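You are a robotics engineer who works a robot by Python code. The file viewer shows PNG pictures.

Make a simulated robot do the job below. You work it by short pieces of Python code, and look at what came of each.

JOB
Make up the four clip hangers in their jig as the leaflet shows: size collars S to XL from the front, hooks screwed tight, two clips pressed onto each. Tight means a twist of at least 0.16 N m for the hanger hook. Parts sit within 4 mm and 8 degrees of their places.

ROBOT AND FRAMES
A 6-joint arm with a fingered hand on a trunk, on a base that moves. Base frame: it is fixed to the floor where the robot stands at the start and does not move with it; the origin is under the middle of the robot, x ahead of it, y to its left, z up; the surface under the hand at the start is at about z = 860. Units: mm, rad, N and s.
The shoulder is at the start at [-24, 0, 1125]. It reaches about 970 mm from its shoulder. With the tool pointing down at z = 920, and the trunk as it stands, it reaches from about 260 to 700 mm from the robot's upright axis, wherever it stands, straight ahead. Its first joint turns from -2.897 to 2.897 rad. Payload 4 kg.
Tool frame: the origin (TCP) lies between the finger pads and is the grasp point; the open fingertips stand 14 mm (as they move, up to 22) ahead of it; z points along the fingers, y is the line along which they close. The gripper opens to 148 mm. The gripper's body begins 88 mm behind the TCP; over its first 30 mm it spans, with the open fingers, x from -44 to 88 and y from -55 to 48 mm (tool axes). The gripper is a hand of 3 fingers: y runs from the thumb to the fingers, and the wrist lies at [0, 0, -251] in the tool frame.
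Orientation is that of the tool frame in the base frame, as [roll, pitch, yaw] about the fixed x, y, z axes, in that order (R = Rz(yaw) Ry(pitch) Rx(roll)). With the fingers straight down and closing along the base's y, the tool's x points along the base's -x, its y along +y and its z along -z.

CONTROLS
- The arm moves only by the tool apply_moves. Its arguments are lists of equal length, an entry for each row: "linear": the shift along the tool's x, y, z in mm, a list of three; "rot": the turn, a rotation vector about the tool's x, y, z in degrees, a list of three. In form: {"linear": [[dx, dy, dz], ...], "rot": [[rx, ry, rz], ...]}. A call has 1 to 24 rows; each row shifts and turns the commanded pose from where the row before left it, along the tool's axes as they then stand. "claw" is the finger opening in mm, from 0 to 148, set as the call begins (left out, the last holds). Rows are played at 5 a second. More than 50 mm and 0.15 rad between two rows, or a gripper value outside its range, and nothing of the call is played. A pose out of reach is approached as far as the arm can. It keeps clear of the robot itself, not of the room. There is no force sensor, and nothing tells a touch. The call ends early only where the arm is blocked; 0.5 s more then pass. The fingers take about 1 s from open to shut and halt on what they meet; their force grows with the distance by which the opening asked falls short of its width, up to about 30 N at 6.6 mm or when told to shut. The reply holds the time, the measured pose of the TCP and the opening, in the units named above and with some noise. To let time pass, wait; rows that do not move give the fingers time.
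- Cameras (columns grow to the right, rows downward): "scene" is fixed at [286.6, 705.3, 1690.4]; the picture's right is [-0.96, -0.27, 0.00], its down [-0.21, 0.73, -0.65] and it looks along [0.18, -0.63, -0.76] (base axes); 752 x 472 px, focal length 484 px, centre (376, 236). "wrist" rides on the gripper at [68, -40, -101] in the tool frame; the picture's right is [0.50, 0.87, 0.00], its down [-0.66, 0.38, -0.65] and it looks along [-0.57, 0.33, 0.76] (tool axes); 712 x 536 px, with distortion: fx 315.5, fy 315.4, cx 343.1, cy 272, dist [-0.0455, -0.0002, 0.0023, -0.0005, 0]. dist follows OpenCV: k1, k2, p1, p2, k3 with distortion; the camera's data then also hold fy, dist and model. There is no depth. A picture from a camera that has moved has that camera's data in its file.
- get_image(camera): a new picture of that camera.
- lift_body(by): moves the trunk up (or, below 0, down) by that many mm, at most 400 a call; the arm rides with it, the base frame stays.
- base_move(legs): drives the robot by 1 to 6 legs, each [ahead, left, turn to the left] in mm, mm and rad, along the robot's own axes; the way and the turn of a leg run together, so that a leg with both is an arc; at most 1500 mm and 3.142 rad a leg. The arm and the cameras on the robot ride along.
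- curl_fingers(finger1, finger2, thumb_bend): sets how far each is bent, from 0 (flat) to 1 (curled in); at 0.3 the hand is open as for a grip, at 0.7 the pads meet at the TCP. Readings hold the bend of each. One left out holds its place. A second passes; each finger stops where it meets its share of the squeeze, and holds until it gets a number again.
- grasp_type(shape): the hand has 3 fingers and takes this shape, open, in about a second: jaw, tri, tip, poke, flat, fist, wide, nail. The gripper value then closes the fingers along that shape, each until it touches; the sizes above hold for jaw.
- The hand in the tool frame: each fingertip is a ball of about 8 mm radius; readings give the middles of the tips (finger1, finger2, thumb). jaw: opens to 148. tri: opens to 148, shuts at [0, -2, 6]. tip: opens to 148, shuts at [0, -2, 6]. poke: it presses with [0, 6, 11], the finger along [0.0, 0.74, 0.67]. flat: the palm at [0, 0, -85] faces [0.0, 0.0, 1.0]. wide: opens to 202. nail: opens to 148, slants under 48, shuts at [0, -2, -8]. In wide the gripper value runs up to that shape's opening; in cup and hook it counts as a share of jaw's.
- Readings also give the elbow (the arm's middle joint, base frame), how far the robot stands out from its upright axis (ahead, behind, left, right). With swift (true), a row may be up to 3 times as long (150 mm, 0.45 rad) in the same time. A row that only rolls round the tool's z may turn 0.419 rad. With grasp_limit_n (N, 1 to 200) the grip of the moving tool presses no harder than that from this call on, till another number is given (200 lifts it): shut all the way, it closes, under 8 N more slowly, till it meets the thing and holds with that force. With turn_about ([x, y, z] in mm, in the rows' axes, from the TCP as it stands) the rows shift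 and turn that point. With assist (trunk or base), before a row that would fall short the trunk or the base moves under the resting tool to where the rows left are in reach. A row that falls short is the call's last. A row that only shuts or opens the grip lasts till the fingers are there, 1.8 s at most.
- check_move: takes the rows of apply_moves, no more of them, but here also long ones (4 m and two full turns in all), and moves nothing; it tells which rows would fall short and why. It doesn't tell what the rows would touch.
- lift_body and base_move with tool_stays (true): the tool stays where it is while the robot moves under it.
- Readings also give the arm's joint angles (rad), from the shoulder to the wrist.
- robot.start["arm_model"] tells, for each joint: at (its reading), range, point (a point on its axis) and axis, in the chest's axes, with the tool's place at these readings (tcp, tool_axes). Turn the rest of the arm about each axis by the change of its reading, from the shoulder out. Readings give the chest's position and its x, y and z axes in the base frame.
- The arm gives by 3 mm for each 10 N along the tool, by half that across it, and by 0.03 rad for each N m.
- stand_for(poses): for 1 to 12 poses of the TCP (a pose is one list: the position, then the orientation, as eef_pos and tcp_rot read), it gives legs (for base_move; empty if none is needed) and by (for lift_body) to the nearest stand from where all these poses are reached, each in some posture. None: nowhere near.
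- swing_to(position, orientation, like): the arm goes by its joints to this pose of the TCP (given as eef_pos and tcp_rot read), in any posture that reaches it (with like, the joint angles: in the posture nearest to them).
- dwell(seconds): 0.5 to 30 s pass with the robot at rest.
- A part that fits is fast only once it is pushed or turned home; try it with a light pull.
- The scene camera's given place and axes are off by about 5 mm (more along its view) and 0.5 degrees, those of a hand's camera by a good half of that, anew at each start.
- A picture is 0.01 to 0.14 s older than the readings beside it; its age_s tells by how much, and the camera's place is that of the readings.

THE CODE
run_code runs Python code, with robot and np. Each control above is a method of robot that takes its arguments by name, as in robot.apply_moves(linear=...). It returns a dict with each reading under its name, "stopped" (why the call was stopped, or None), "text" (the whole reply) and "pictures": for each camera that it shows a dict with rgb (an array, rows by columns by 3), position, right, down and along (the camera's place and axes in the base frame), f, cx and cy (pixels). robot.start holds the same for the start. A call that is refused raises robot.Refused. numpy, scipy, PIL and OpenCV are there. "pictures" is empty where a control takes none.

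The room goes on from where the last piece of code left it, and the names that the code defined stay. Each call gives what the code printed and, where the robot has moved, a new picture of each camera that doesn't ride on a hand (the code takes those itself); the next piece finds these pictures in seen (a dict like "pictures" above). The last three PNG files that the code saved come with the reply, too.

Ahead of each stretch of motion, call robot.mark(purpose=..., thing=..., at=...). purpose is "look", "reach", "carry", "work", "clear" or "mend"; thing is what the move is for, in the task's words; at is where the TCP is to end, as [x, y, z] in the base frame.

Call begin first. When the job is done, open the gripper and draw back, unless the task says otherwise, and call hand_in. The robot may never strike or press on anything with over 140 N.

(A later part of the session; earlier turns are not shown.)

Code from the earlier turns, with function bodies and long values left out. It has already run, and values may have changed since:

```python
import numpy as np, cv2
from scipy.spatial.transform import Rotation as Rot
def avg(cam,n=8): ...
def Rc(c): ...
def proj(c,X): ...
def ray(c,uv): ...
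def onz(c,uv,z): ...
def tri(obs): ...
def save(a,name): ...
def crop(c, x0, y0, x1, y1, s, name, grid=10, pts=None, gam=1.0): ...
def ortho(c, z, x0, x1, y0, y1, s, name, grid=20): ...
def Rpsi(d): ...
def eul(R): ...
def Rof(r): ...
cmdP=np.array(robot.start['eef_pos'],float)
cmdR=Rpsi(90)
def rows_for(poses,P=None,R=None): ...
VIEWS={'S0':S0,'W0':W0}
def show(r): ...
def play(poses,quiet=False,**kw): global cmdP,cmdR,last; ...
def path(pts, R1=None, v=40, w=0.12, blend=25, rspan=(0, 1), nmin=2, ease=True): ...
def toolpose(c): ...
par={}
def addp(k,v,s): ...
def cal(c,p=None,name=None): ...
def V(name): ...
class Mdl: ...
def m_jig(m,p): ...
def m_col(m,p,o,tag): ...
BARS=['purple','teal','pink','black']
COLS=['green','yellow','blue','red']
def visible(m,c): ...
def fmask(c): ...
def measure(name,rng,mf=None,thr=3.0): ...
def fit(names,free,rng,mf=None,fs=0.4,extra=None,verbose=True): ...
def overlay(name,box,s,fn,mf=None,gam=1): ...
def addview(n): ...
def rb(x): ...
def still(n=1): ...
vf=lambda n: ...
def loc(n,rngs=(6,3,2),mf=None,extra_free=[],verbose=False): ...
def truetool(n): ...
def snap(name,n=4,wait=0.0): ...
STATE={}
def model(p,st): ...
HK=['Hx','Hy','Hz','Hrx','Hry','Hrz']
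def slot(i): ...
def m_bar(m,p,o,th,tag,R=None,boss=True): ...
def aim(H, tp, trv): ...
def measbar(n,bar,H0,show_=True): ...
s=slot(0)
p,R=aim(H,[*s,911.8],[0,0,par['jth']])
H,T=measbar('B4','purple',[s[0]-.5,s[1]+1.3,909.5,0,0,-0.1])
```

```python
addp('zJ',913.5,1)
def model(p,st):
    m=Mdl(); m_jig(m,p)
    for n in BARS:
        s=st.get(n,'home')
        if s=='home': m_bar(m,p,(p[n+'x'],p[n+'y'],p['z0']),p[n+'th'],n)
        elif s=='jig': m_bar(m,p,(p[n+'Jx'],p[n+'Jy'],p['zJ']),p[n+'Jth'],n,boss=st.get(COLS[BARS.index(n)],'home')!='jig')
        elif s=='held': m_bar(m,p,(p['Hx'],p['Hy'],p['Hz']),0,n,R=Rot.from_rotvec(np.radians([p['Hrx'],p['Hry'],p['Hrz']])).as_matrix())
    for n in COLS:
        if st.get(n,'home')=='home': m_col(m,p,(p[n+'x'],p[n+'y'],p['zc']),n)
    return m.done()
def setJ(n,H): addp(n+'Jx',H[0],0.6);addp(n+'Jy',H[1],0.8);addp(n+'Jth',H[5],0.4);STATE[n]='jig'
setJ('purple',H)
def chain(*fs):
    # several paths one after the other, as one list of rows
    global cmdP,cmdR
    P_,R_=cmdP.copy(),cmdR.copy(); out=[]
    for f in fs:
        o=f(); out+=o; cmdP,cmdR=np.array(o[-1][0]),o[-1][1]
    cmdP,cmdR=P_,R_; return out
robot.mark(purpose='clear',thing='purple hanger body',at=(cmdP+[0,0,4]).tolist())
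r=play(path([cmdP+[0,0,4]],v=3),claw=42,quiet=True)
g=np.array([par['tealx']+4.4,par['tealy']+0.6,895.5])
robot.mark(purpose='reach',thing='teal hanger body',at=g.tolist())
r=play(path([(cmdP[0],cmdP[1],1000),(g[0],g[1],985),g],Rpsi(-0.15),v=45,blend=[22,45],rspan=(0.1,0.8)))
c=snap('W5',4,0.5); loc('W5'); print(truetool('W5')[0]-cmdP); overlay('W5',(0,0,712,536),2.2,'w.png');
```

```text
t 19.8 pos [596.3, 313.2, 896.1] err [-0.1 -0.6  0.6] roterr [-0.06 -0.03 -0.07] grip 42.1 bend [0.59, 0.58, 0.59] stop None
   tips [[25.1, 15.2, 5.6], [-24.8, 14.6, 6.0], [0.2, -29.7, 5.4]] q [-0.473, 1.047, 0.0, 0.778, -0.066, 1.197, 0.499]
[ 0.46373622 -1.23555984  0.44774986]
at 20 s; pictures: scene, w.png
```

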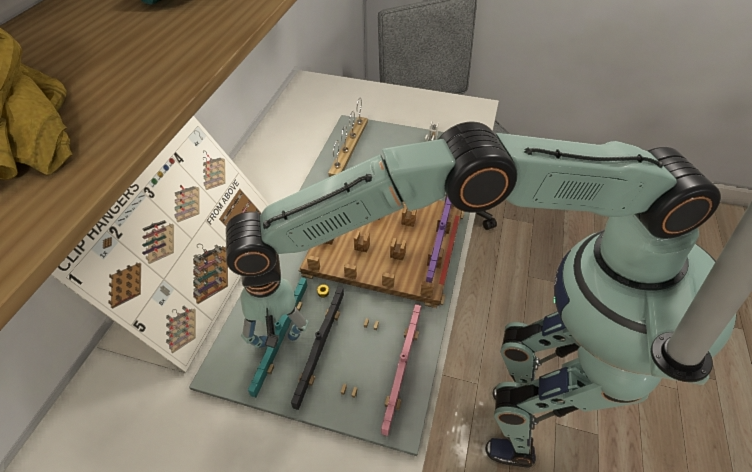

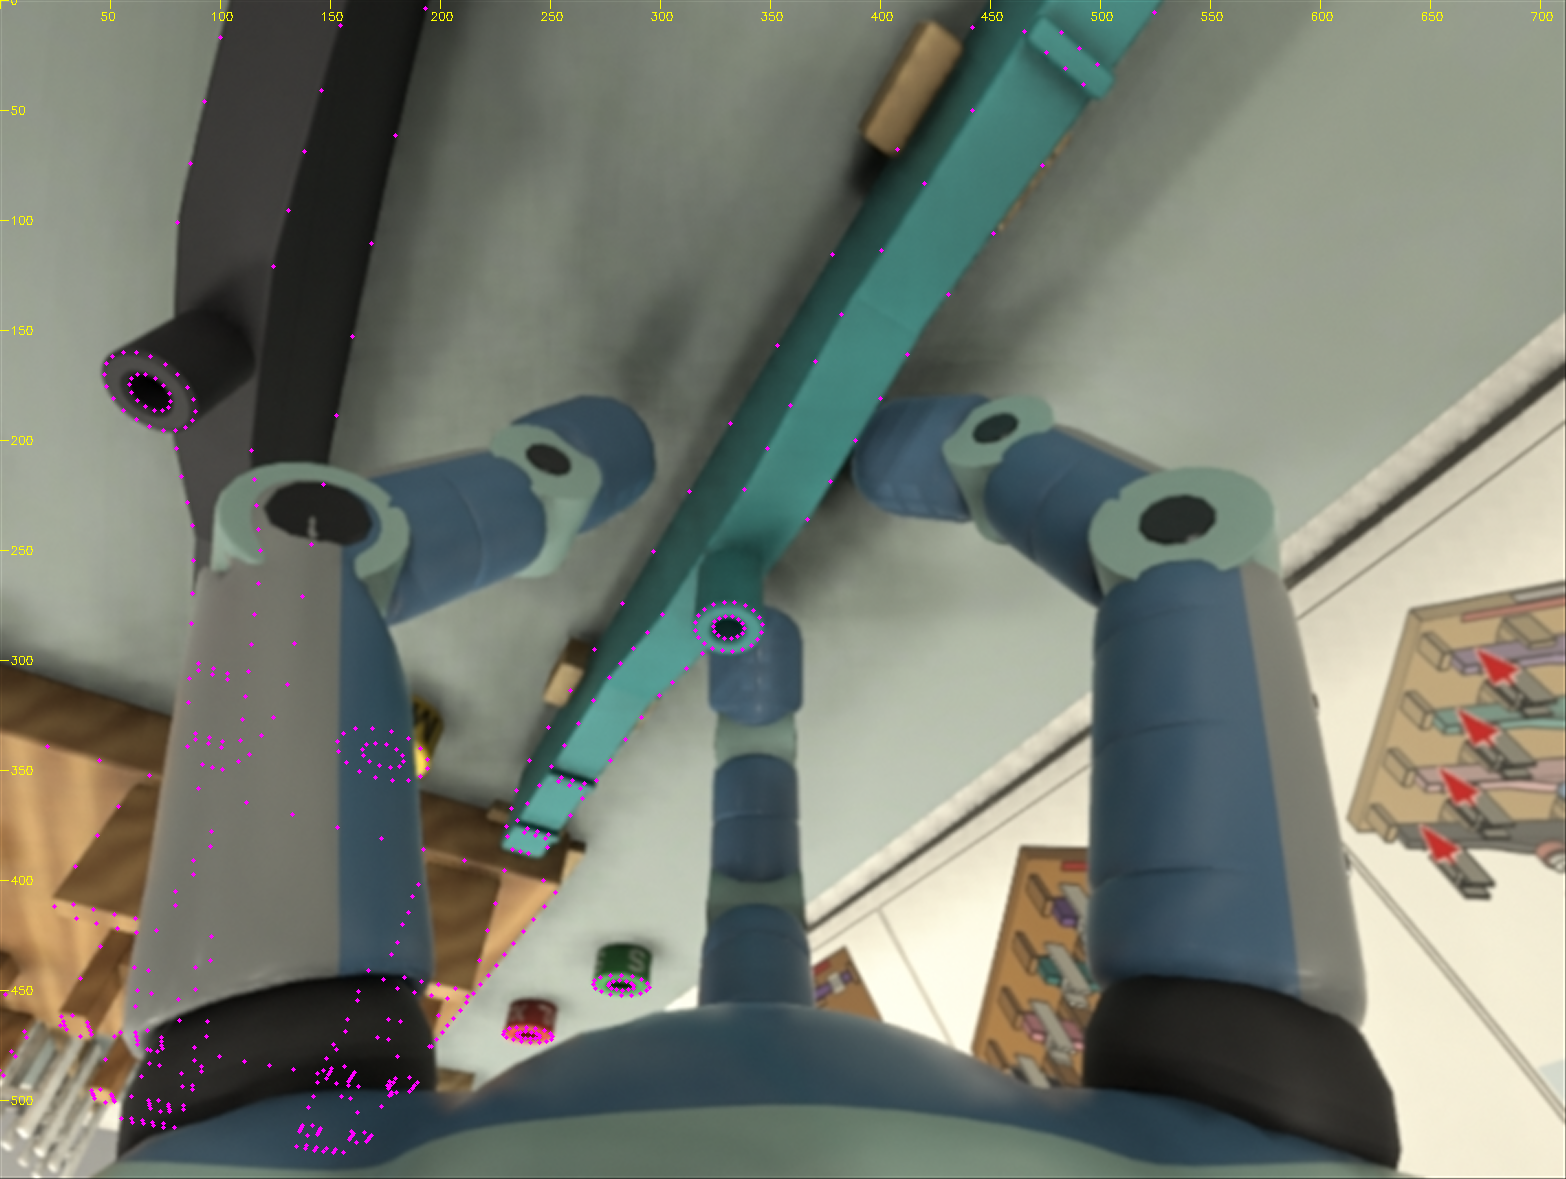

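```python
r=play(still(1),claw=15,grasp_limit_n=20)
STATE['teal']='hand'; s=slot(1)
robot.mark(purpose='carry',thing='teal hanger body',at=[s[0]+4.4,s[1],938])
r=play(path([(cmdP[0],cmdP[1],985),(s[0]+4.4,s[1]+0.3,982),(s[0]+4.4,s[1]+0.3,959)],v=42,blend=[30,20]))
H,T=measbar('B5','teal',[s[0],s[1]+.5,933.5,0,-1,-0.2])
```

```text
t 20.9 pos [596.4, 313.3, 896.0] err [ 0.  -0.5  0.5] roterr [ 0.06 -0.03 -0.07] grip 18.8 bend [0.71, 0.71, 0.65] stop None
   tips [[6.9, 6.7, 2.4], [-5.1, 7.5, 1.9], [-0.1, -16.7, 5.0]] q [-0.473, 1.047, 0.0, 0.78, -0.066, 1.196, 0.499]
t 24.0 pos [426.0, 23.6, 959.8] err [ 0.3 -0.   0.8] roterr [ 0.06 -0.03 -0.07] grip 16.7 bend [0.71, 0.71, 0.65] stop None
   tips [[6.9, 6.7, 2.4], [-6.2, 7.0, 2.9], [-0.1, -16.7, 5.0]] q [-0.054, 0.311, 0.0, 1.984, -0.01, 0.712, 0.068]
n 67 tool-cmd [ 0.26 -1.32  0.4 ] bar [422.27, 23.58, 932.89, -0.14, -3.42, -0.15] off [ -3.72   1.28 -26.51] sd [0.13 0.1  0.31 0.2  0.2  0.07]
at 24 s; pictures: scene, w.png
```

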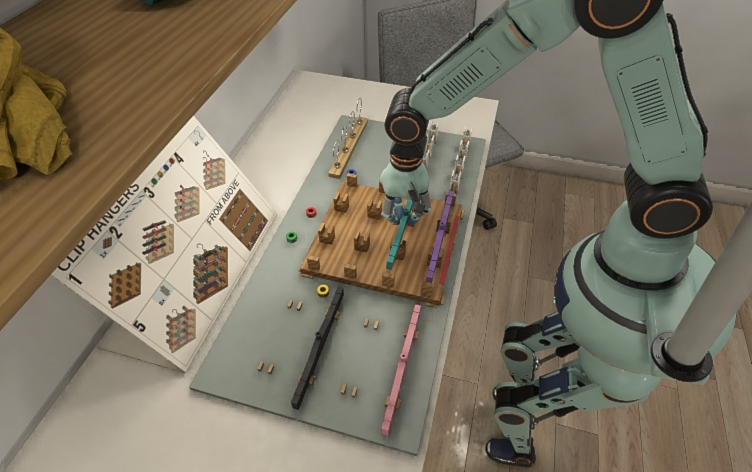

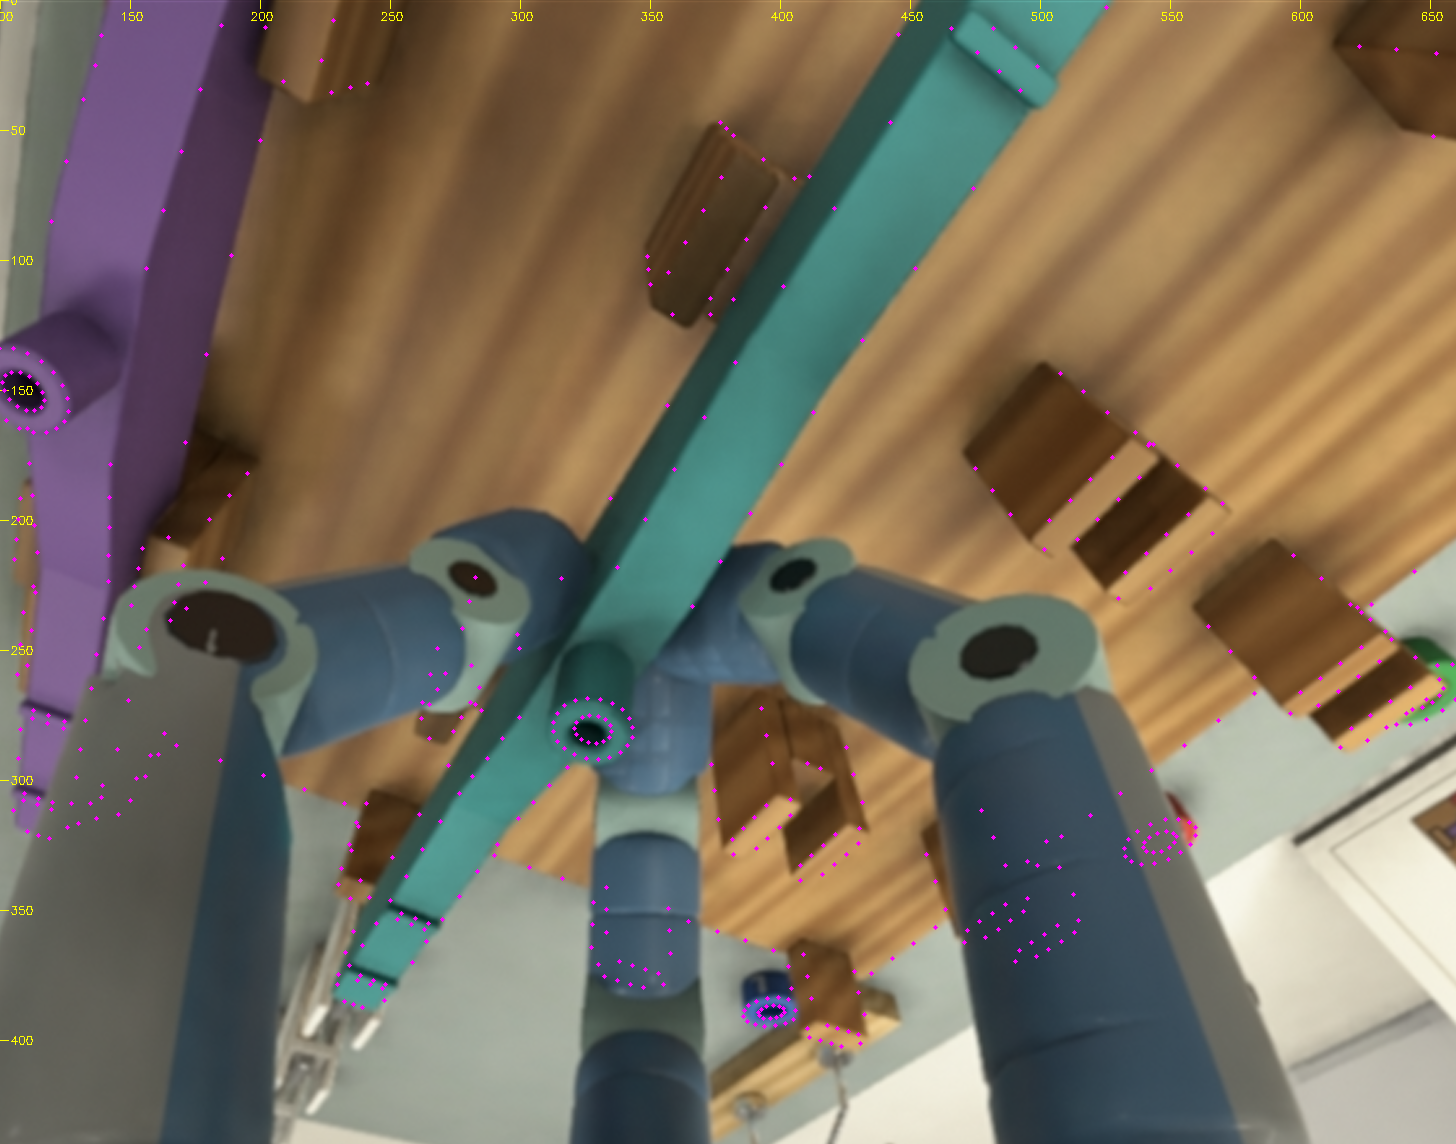

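```python
def seat(bar,H,s,n):
    p,R=aim(H,[s[0]+0.1,s[1]+0.2,911.3],[0,0,par['jth']])
    r=play(chain(lambda:path([p+[0,0,19.5]],R,v=4,w=0.03,nmin=2,ease=False),lambda:path([p],v=6)))
    return measbar(n,bar,[s[0],s[1]+1,911.5,0,0,-0.1])
H,T=seat('teal',H,s,'B6')
```

```text
t 25.9 pos [427.4, 23.8, 940.5] err [1.  0.3 3.3] roterr [-0.19 -0.07 -0.16] grip 17.4 bend [0.71, 0.71, 0.65] stop None
   tips [[6.9, 6.7, 2.4], [-6.2, 7.1, 2.1], [-0.1, -16.7, 5.0]] q [-0.051, 0.382, 0.0, 1.937, -0.005, 0.747, 0.059]
n 69 tool-cmd [ 0.89 -1.11  1.61] bar [421.81, 23.63, 913.22, -0.36, 0.84, -0.08] off [ -5.51   1.24 -25.55] sd [0.11 0.09 0.29 0.19 0.21 0.06]
at 26 s; pictures: scene, w.png
```

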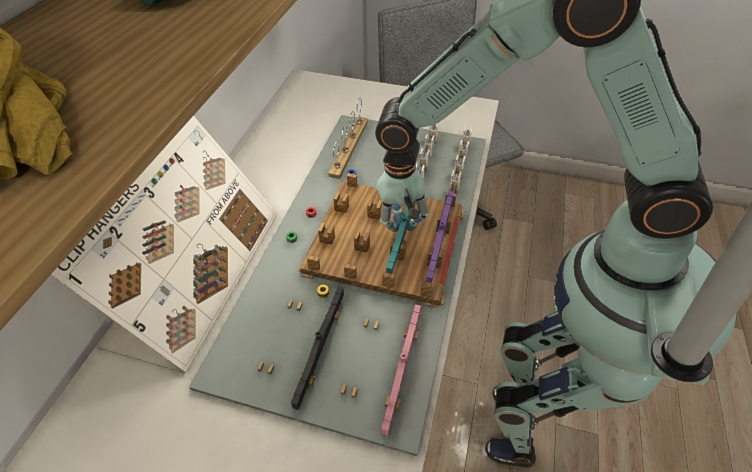

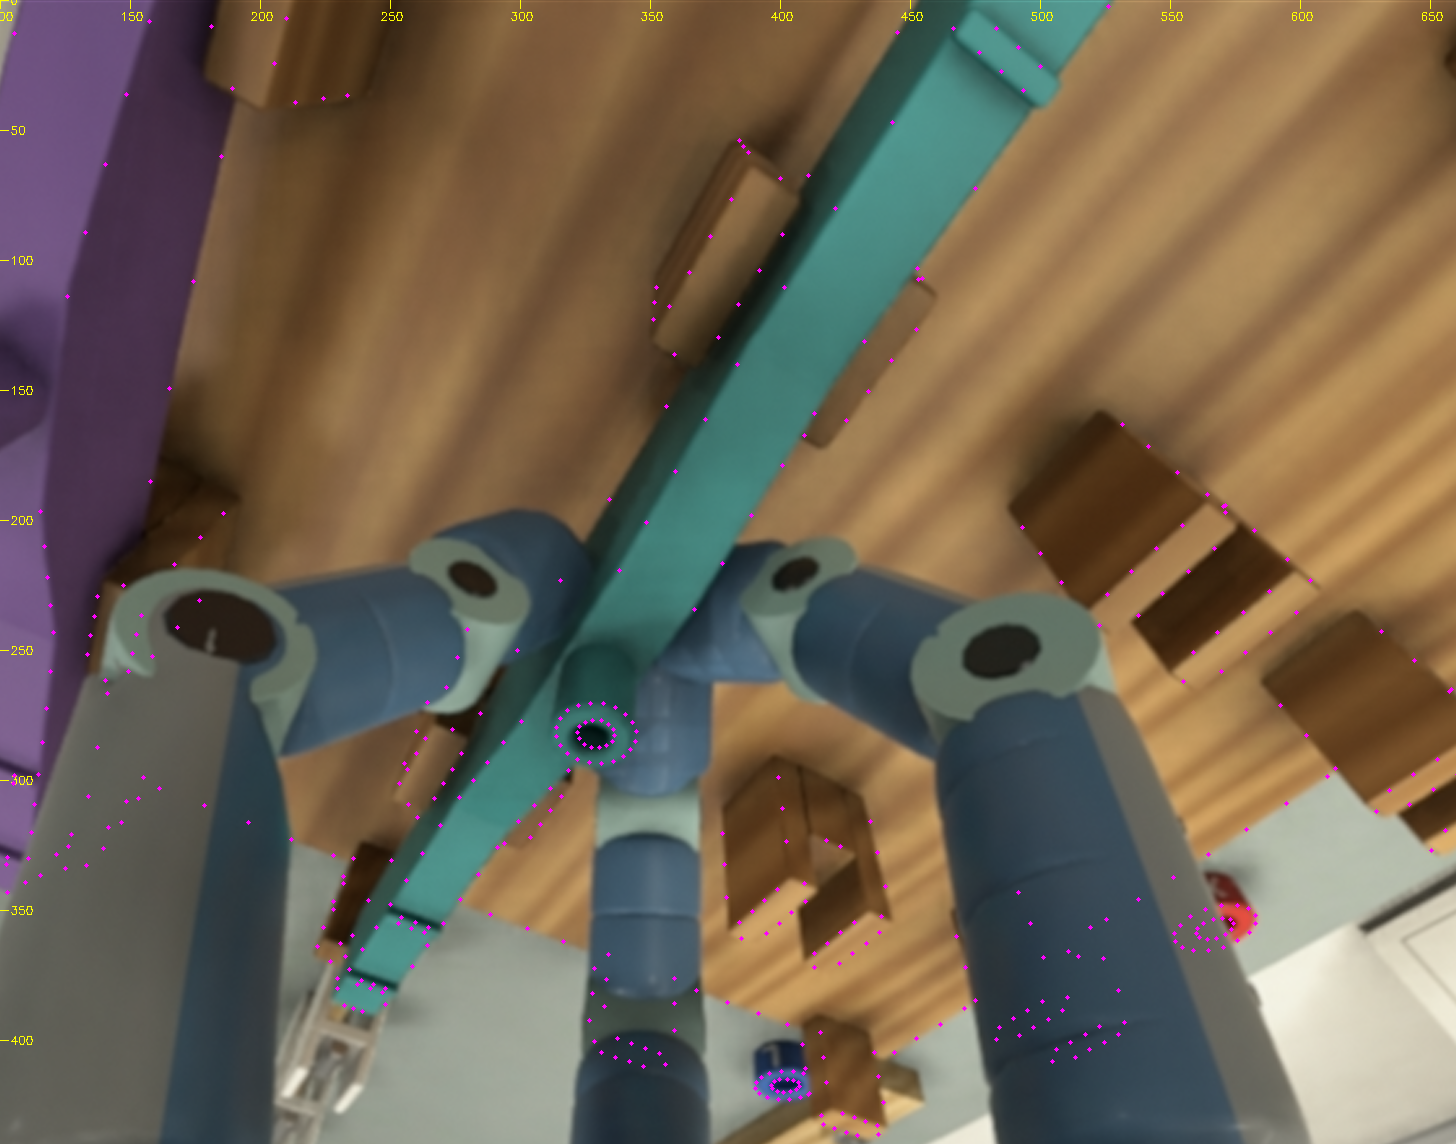

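```python
def tilt(R,deg): return Rot.from_rotvec(np.radians(deg)).as_matrix()@R
def nextbar(prev,H,bar,i,n):
    setJ(prev,H)
    robot.mark(purpose='clear',thing=prev+' hanger body',at=(cmdP+[0,0,3]).tolist())
    play(path([cmdP+[0,0,3]],v=3),claw=42,quiet=True)
    g=np.array([par[bar+'x']+4.4,par[bar+'y']+0.8,895.5])
    robot.mark(purpose='reach',thing=bar+' hanger body',at=g.tolist())
    r=play(path([(cmdP[0],cmdP[1],1000),(g[0],g[1],985),g],Rpsi(-0.15),v=45,blend=[22,45],rspan=(0.1,0.8)))
    if r['stopped']: return
    c=snap(n+'g',3,0.3); loc(n+'g'); e=truetool(n+'g')[0]-cmdP; print('at grasp',e.round(2)); assert np.abs(e).max()<2.5
    r=play(still(1),claw=0,grasp_limit_n=18); STATE[bar]='hand'; s=slot(i)
    assert r['grip_width']>10
    robot.mark(purpose='carry',thing=bar+' hanger body',at=[s[0]+5.2,s[1],938])
    r=play(path([(cmdP[0],cmdP[1],995),(s[0]+5.2,s[1]+0.3,990),(s[0]+5.2,s[1]+0.3,958)],tilt(Rpsi(0),[0,3,0]),v=42,blend=[30,25],rspan=(0.2,0.9)))
    return measbar(n,bar,[s[0],s[1]+.5,932.5,0,0,-0.2])
H,T=nextbar('teal',H,'pink',2,'B7')
```

```text
t 29.6 pos [356.9, 312.8, 896.7] err [ 0.7 -1.2  1.2] roterr [-0.06 -0.15  0.16] grip 42.8 bend [0.59, 0.59, 0.58] stop None
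   tips [[24.7, 14.8, 6.4], [-25.1, 14.4, 5.8], [-0.1, -28.6, 6.2]] q [-0.7, 0.543, 0.0, 1.852, -0.145, 0.649, 0.81]
at grasp [ 0.68 -0.83  1.19]
t 31.1 pos [356.9, 312.8, 897.0] err [ 0.7 -1.2  1.5] roterr [-0.06 -0.15  0.16] grip 16.1 bend [0.66, 0.65, 0.66] stop None
   tips [[12.2, 8.1, 7.3], [-14.6, 8.4, 5.7], [-0.3, -18.8, 6.9]] q [-0.698, 0.541, 0.0, 1.854, -0.145, 0.649, 0.81]
t 34.1 pos [506.9, 23.0, 958.7] err [ 0.4 -0.5  0.7] roterr [ 0.11 -0.1   0.13] grip 13.7 bend [0.71, 0.71, 0.66] stop None
   tips [[6.1, 6.3, 2.6], [-5.6, 7.3, 3.2], [-0.4, -15.5, 6.1]] q [-0.044, 0.51, 0.0, 1.628, -0.005, 0.922, 0.045]
n 78 tool-cmd [ 0.05 -1.09 -0.17] bar [501.45, 22.0, 932.13, 0.6, -0.22, -0.4] off [ -5.14  -0.37 -25.7 ] sd [0.11 0.09 0.14 0.1  0.19 0.05]
at 34 s; pictures: scene, w.png
```

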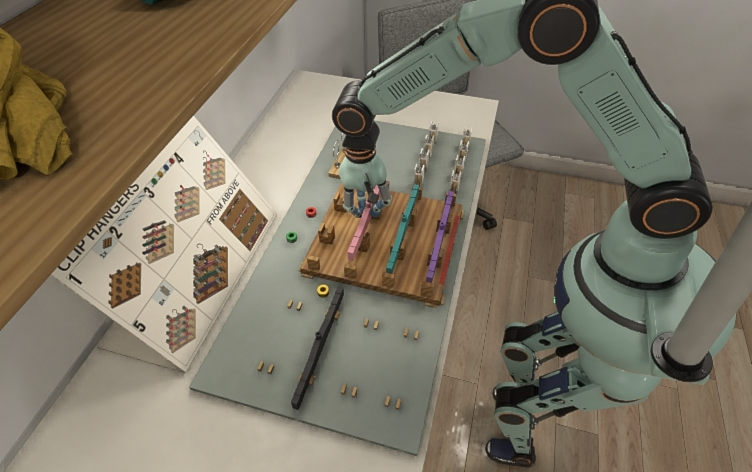

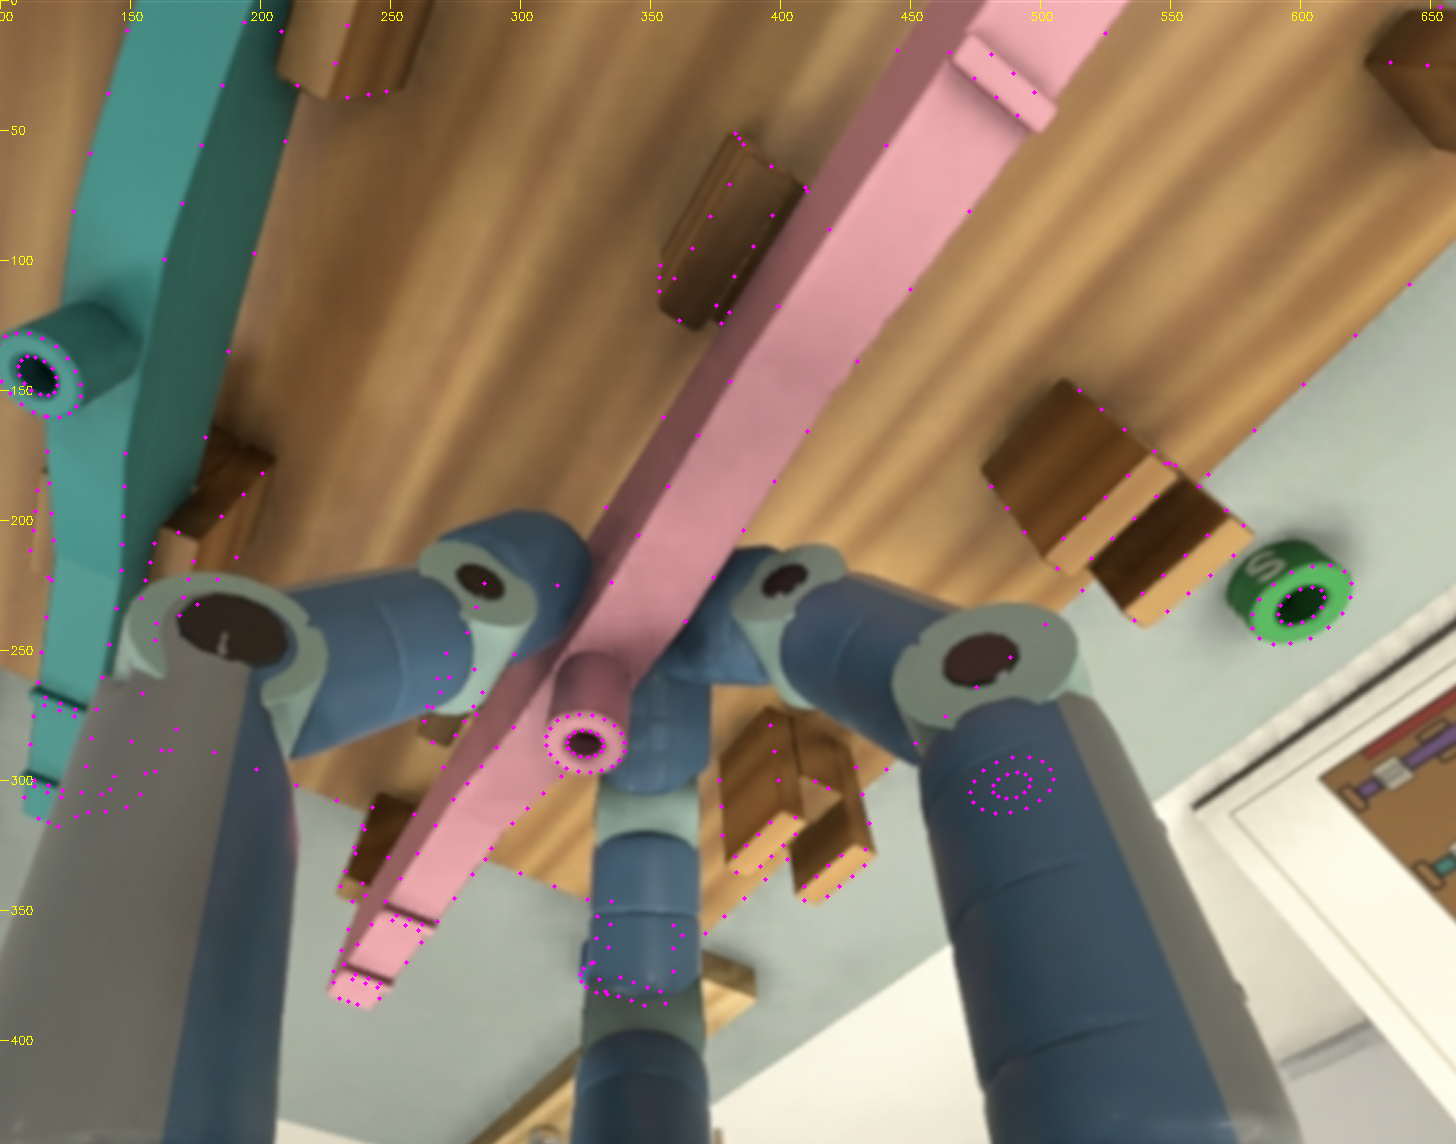

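```python
H,T=seat('pink',H,slot(2),'B8')
assert H[2]<914.3 and abs(H[3])<0.7
H,T=nextbar('pink',H,'black',3,'B9')
```

```text
t 35.8 pos [506.5, 25.3, 939.2] err [-0.1  0.2  2.1] roterr [-0.14 -0.1  -0.11] grip 13.9 bend [0.71, 0.71, 0.66] stop None
   tips [[6.1, 6.3, 2.6], [-5.6, 7.3, 3.2], [-0.4, -15.5, 6.1]] q [-0.052, 0.543, 0.0, 1.63, -0.021, 0.892, 0.065]
n 75 tool-cmd [ 0.48 -0.94  1.83] bar [501.58, 23.53, 913.59, -0.04, 0.67, -0.11] off [ -5.54  -0.66 -25.38] sd [0.16 0.09 0.15 0.12 0.28 0.06]
t 39.5 pos [517.8, 314.0, 895.3] err [ 1.5  0.  -0.2] roterr [0.11 0.03 0.22] grip 42.4 bend [0.59, 0.59, 0.59] stop None
   tips [[25.2, 14.8, 6.2], [-25.5, 14.9, 6.4], [-0.3, -28.3, 6.1]] q [-0.531, 0.819, 0.0, 1.26, -0.08, 0.949, 0.574]
at grasp [ 1.55  0.04 -0.4 ]
t 41.0 pos [517.7, 314.0, 895.7] err [1.4 0.  0.2] roterr [ 0.23 -0.09  0.22] grip 15.1 bend [0.67, 0.65, 0.65] stop None
   tips [[11.2, 7.7, 6.0], [-14.2, 9.2, 5.7], [0.1, -17.4, 6.7]] q [-0.531, 0.819, 0.0, 1.262, -0.08, 0.948, 0.574]
t 43.9 pos [586.1, 23.2, 958.9] err [-0.5 -0.1  0.9] roterr [ 0.11 -0.27  0.07] grip 15.3 bend [0.71, 0.71, 0.65] stop None
   tips [[5.3, 5.8, 2.9], [-5.9, 6.0, 3.5], [0.1, -15.6, 5.0]] q [-0.037, 0.705, 0.0, 1.253, 0.0, 1.098, 0.035]
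n 69 tool-cmd [-0.35 -1.23  0.02] bar [580.65, 23.11, 933.71, 0.8, 0.21, -0.58] off [ -5.57   1.04 -24.31] sd [0.12 0.12 0.22 0.15 0.23 0.06]
at 44 s; pictures: scene, w.png
```

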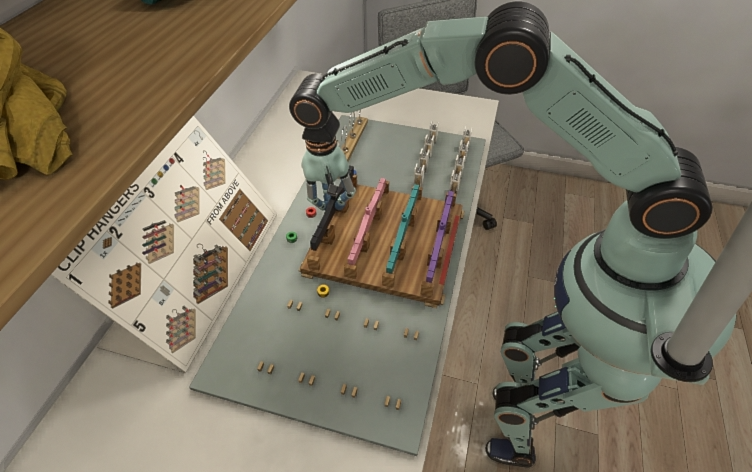

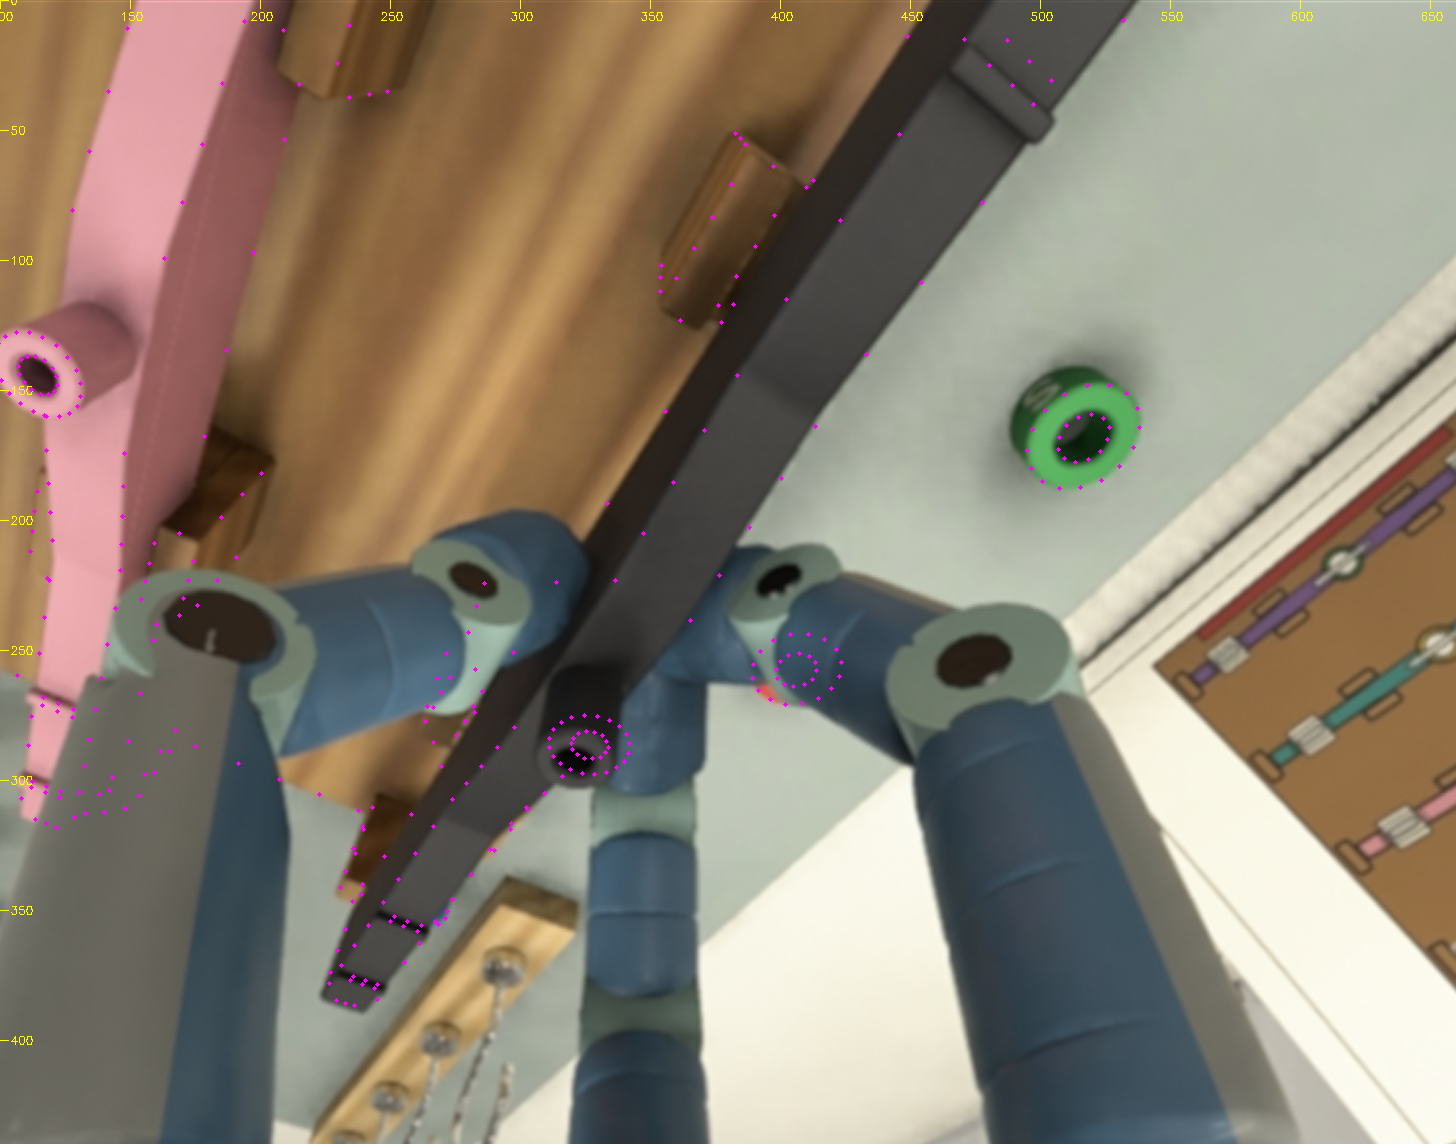

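```python
n='B9';c=VIEWS[n];c['st']['black']='held'
for k,v in zip(HK,[580.3,20.4,933.5,0.8,0,-0.58]): addp(k,v,3 if len(k)==2 else 4)
for rng in (4,3,2): fit([n],HK,rng,fs=1.0,verbose=False)
for rng in (2,2): sd=fit([n],vf(n)+HK,rng)
H=np.array([par[k] for k in HK]); print(H.round(2).tolist(),np.round([sd[k] for k in HK],2))
overlay(n,(200,0,560,420),3.4,'w.png',gam=0.6); c['st']['black']='hand'
im=crop(c,540,100,712,400,5,None,grid=0); save(im[::-1,::-1],'w2.png')
```

```text
rng 2 {'B9': (210, 0.31)}
rng 2 {'B9': (210, 0.31)}
[580.51, 20.86, 934.38, 1.2, -0.13, -0.47] [0.12 0.11 0.17 0.11 0.22 0.06]
at 44 s; pictures: w.png, w2.png
```

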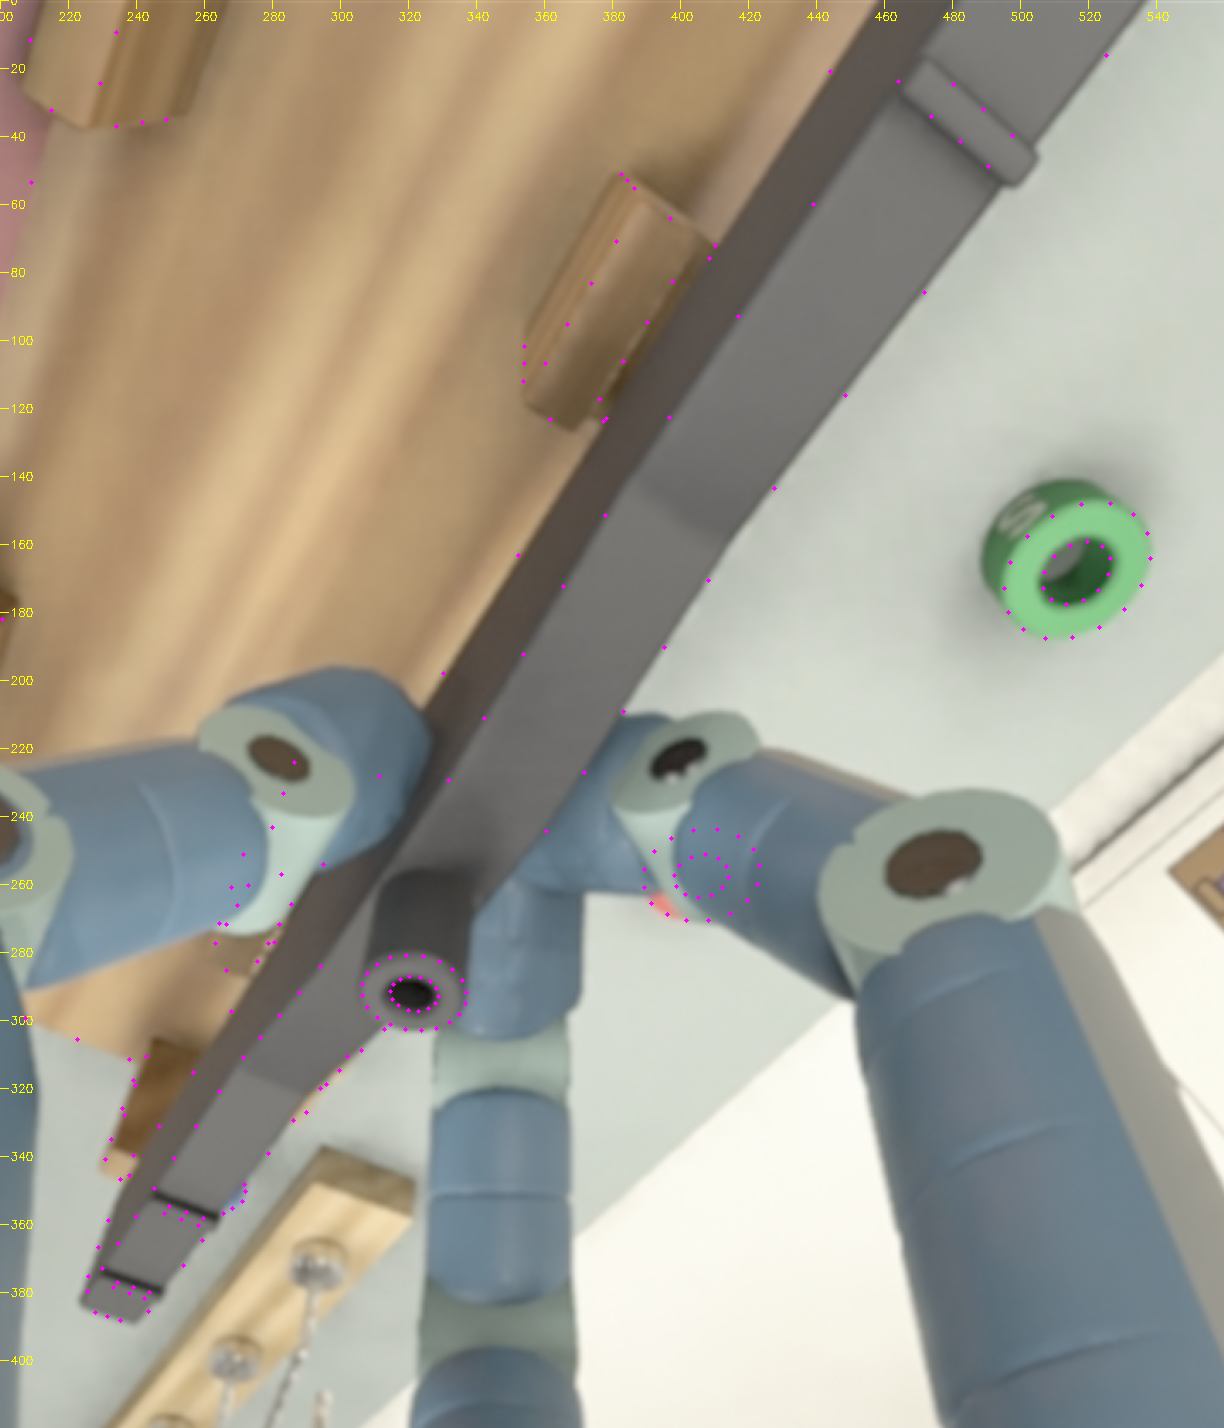

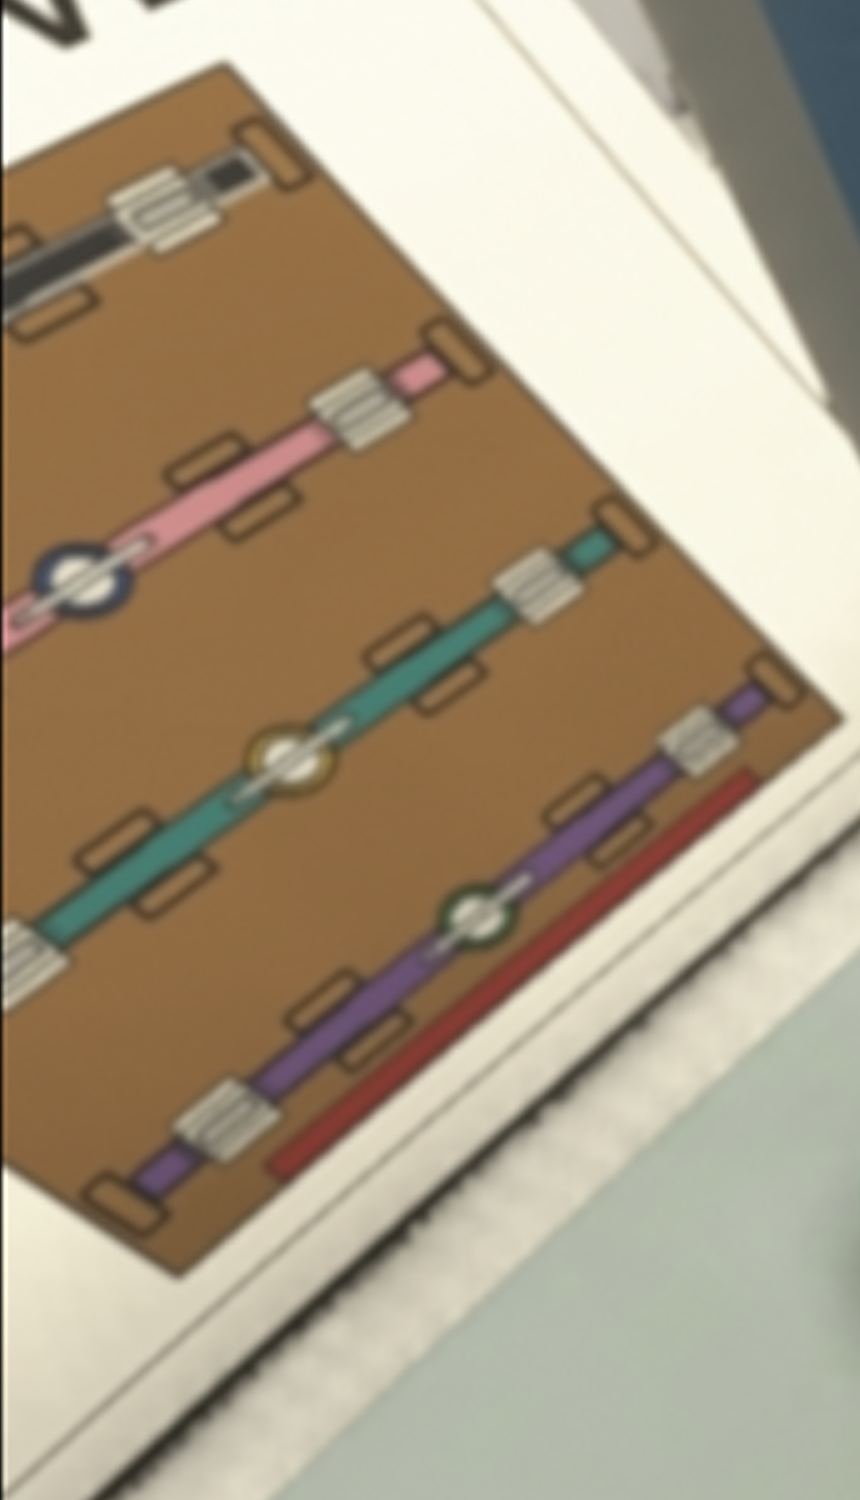

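```python
H,T=seat('black',H,slot(3),'B10')
```

```text
t 45.6 pos [587.2, 26.5, 941.9] err [-0.4  0.3  7.1] roterr [ 0.06 -0.35 -0.11] grip 15.6 bend [0.71, 0.71, 0.65] stop None
   tips [[5.3, 5.8, 2.9], [-5.1, 6.7, 1.7], [0.1, -15.6, 5.0]] q [-0.051, 0.738, 0.0, 1.25, -0.028, 1.072, 0.061]
n 63 tool-cmd [ 0.13 -1.05  4.75] bar [581.39, 23.31, 917.47, 0.43, 0.48, -0.82] off [ -6.31  -1.83 -22.13] sd [0.15 0.1  0.13 0.11 0.28 0.08]
at 46 s; pictures: scene, w.png
```

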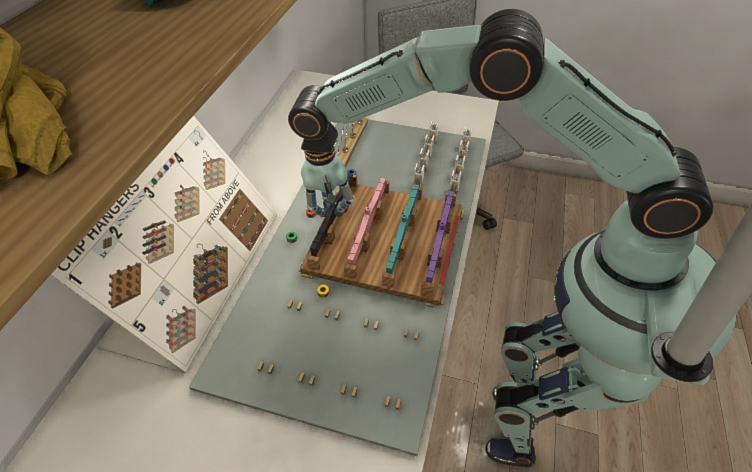

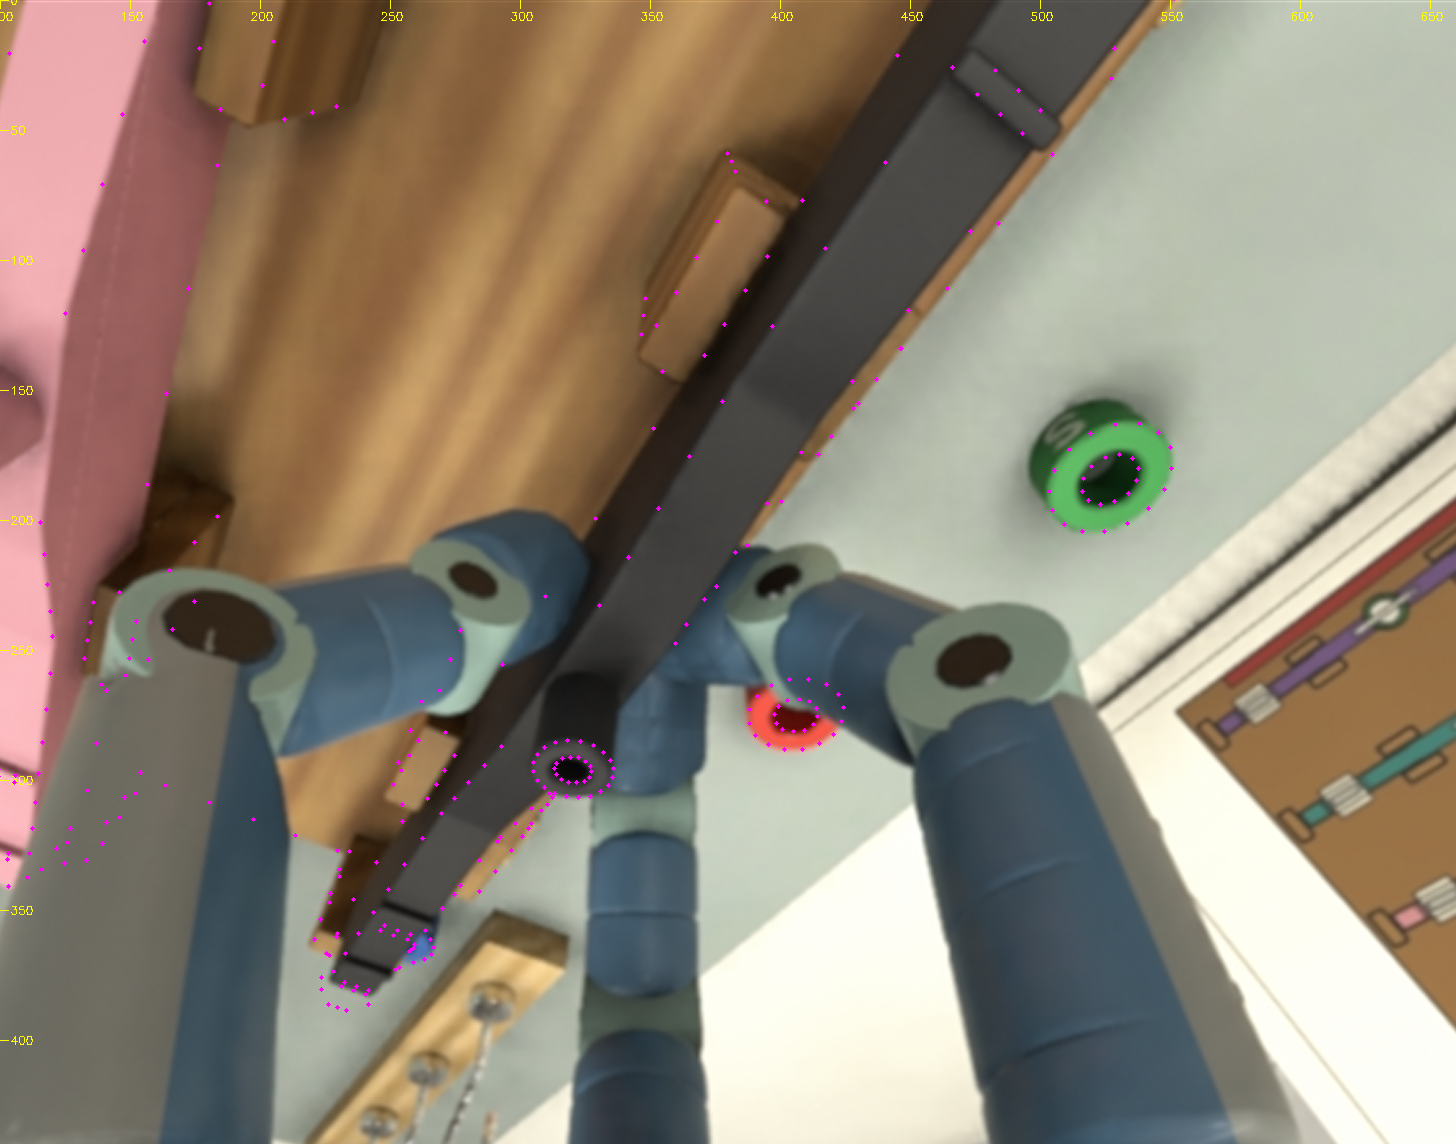

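```python
n='B10';c=VIEWS[n];c['st']['black']='held'
for k,v in zip(HK,[581.3,24.8,917.5,2.3,0.3,-0.2]): addp(k,v,3 if len(k)==2 else 4)
for rng in (5,4,3,2): fit([n],HK,rng,fs=1.0,verbose=False)
for rng in (2,2): sd=fit([n],vf(n)+HK,rng)
H=np.array([par[k] for k in HK]); print(H.round(2).tolist(),np.round([sd[k] for k in HK],2),slot(3))
overlay(n,(200,0,560,420),3.4,'w.png',gam=0.6); c['st']['black']='hand'
S=avg('scene',8); crop(S,285,215,345,285,14,'s.png',gam=0.7);
```

```text
rng 2 {'B10': (237, 0.33)}
rng 2 {'B10': (234, 0.33)}
[581.67, 24.13, 916.61, 2.56, 0.49, -0.14] [0.12 0.11 0.13 0.1  0.24 0.06] [581.3714727  23.0071612]
at 46 s; pictures: w.png, s.png
```

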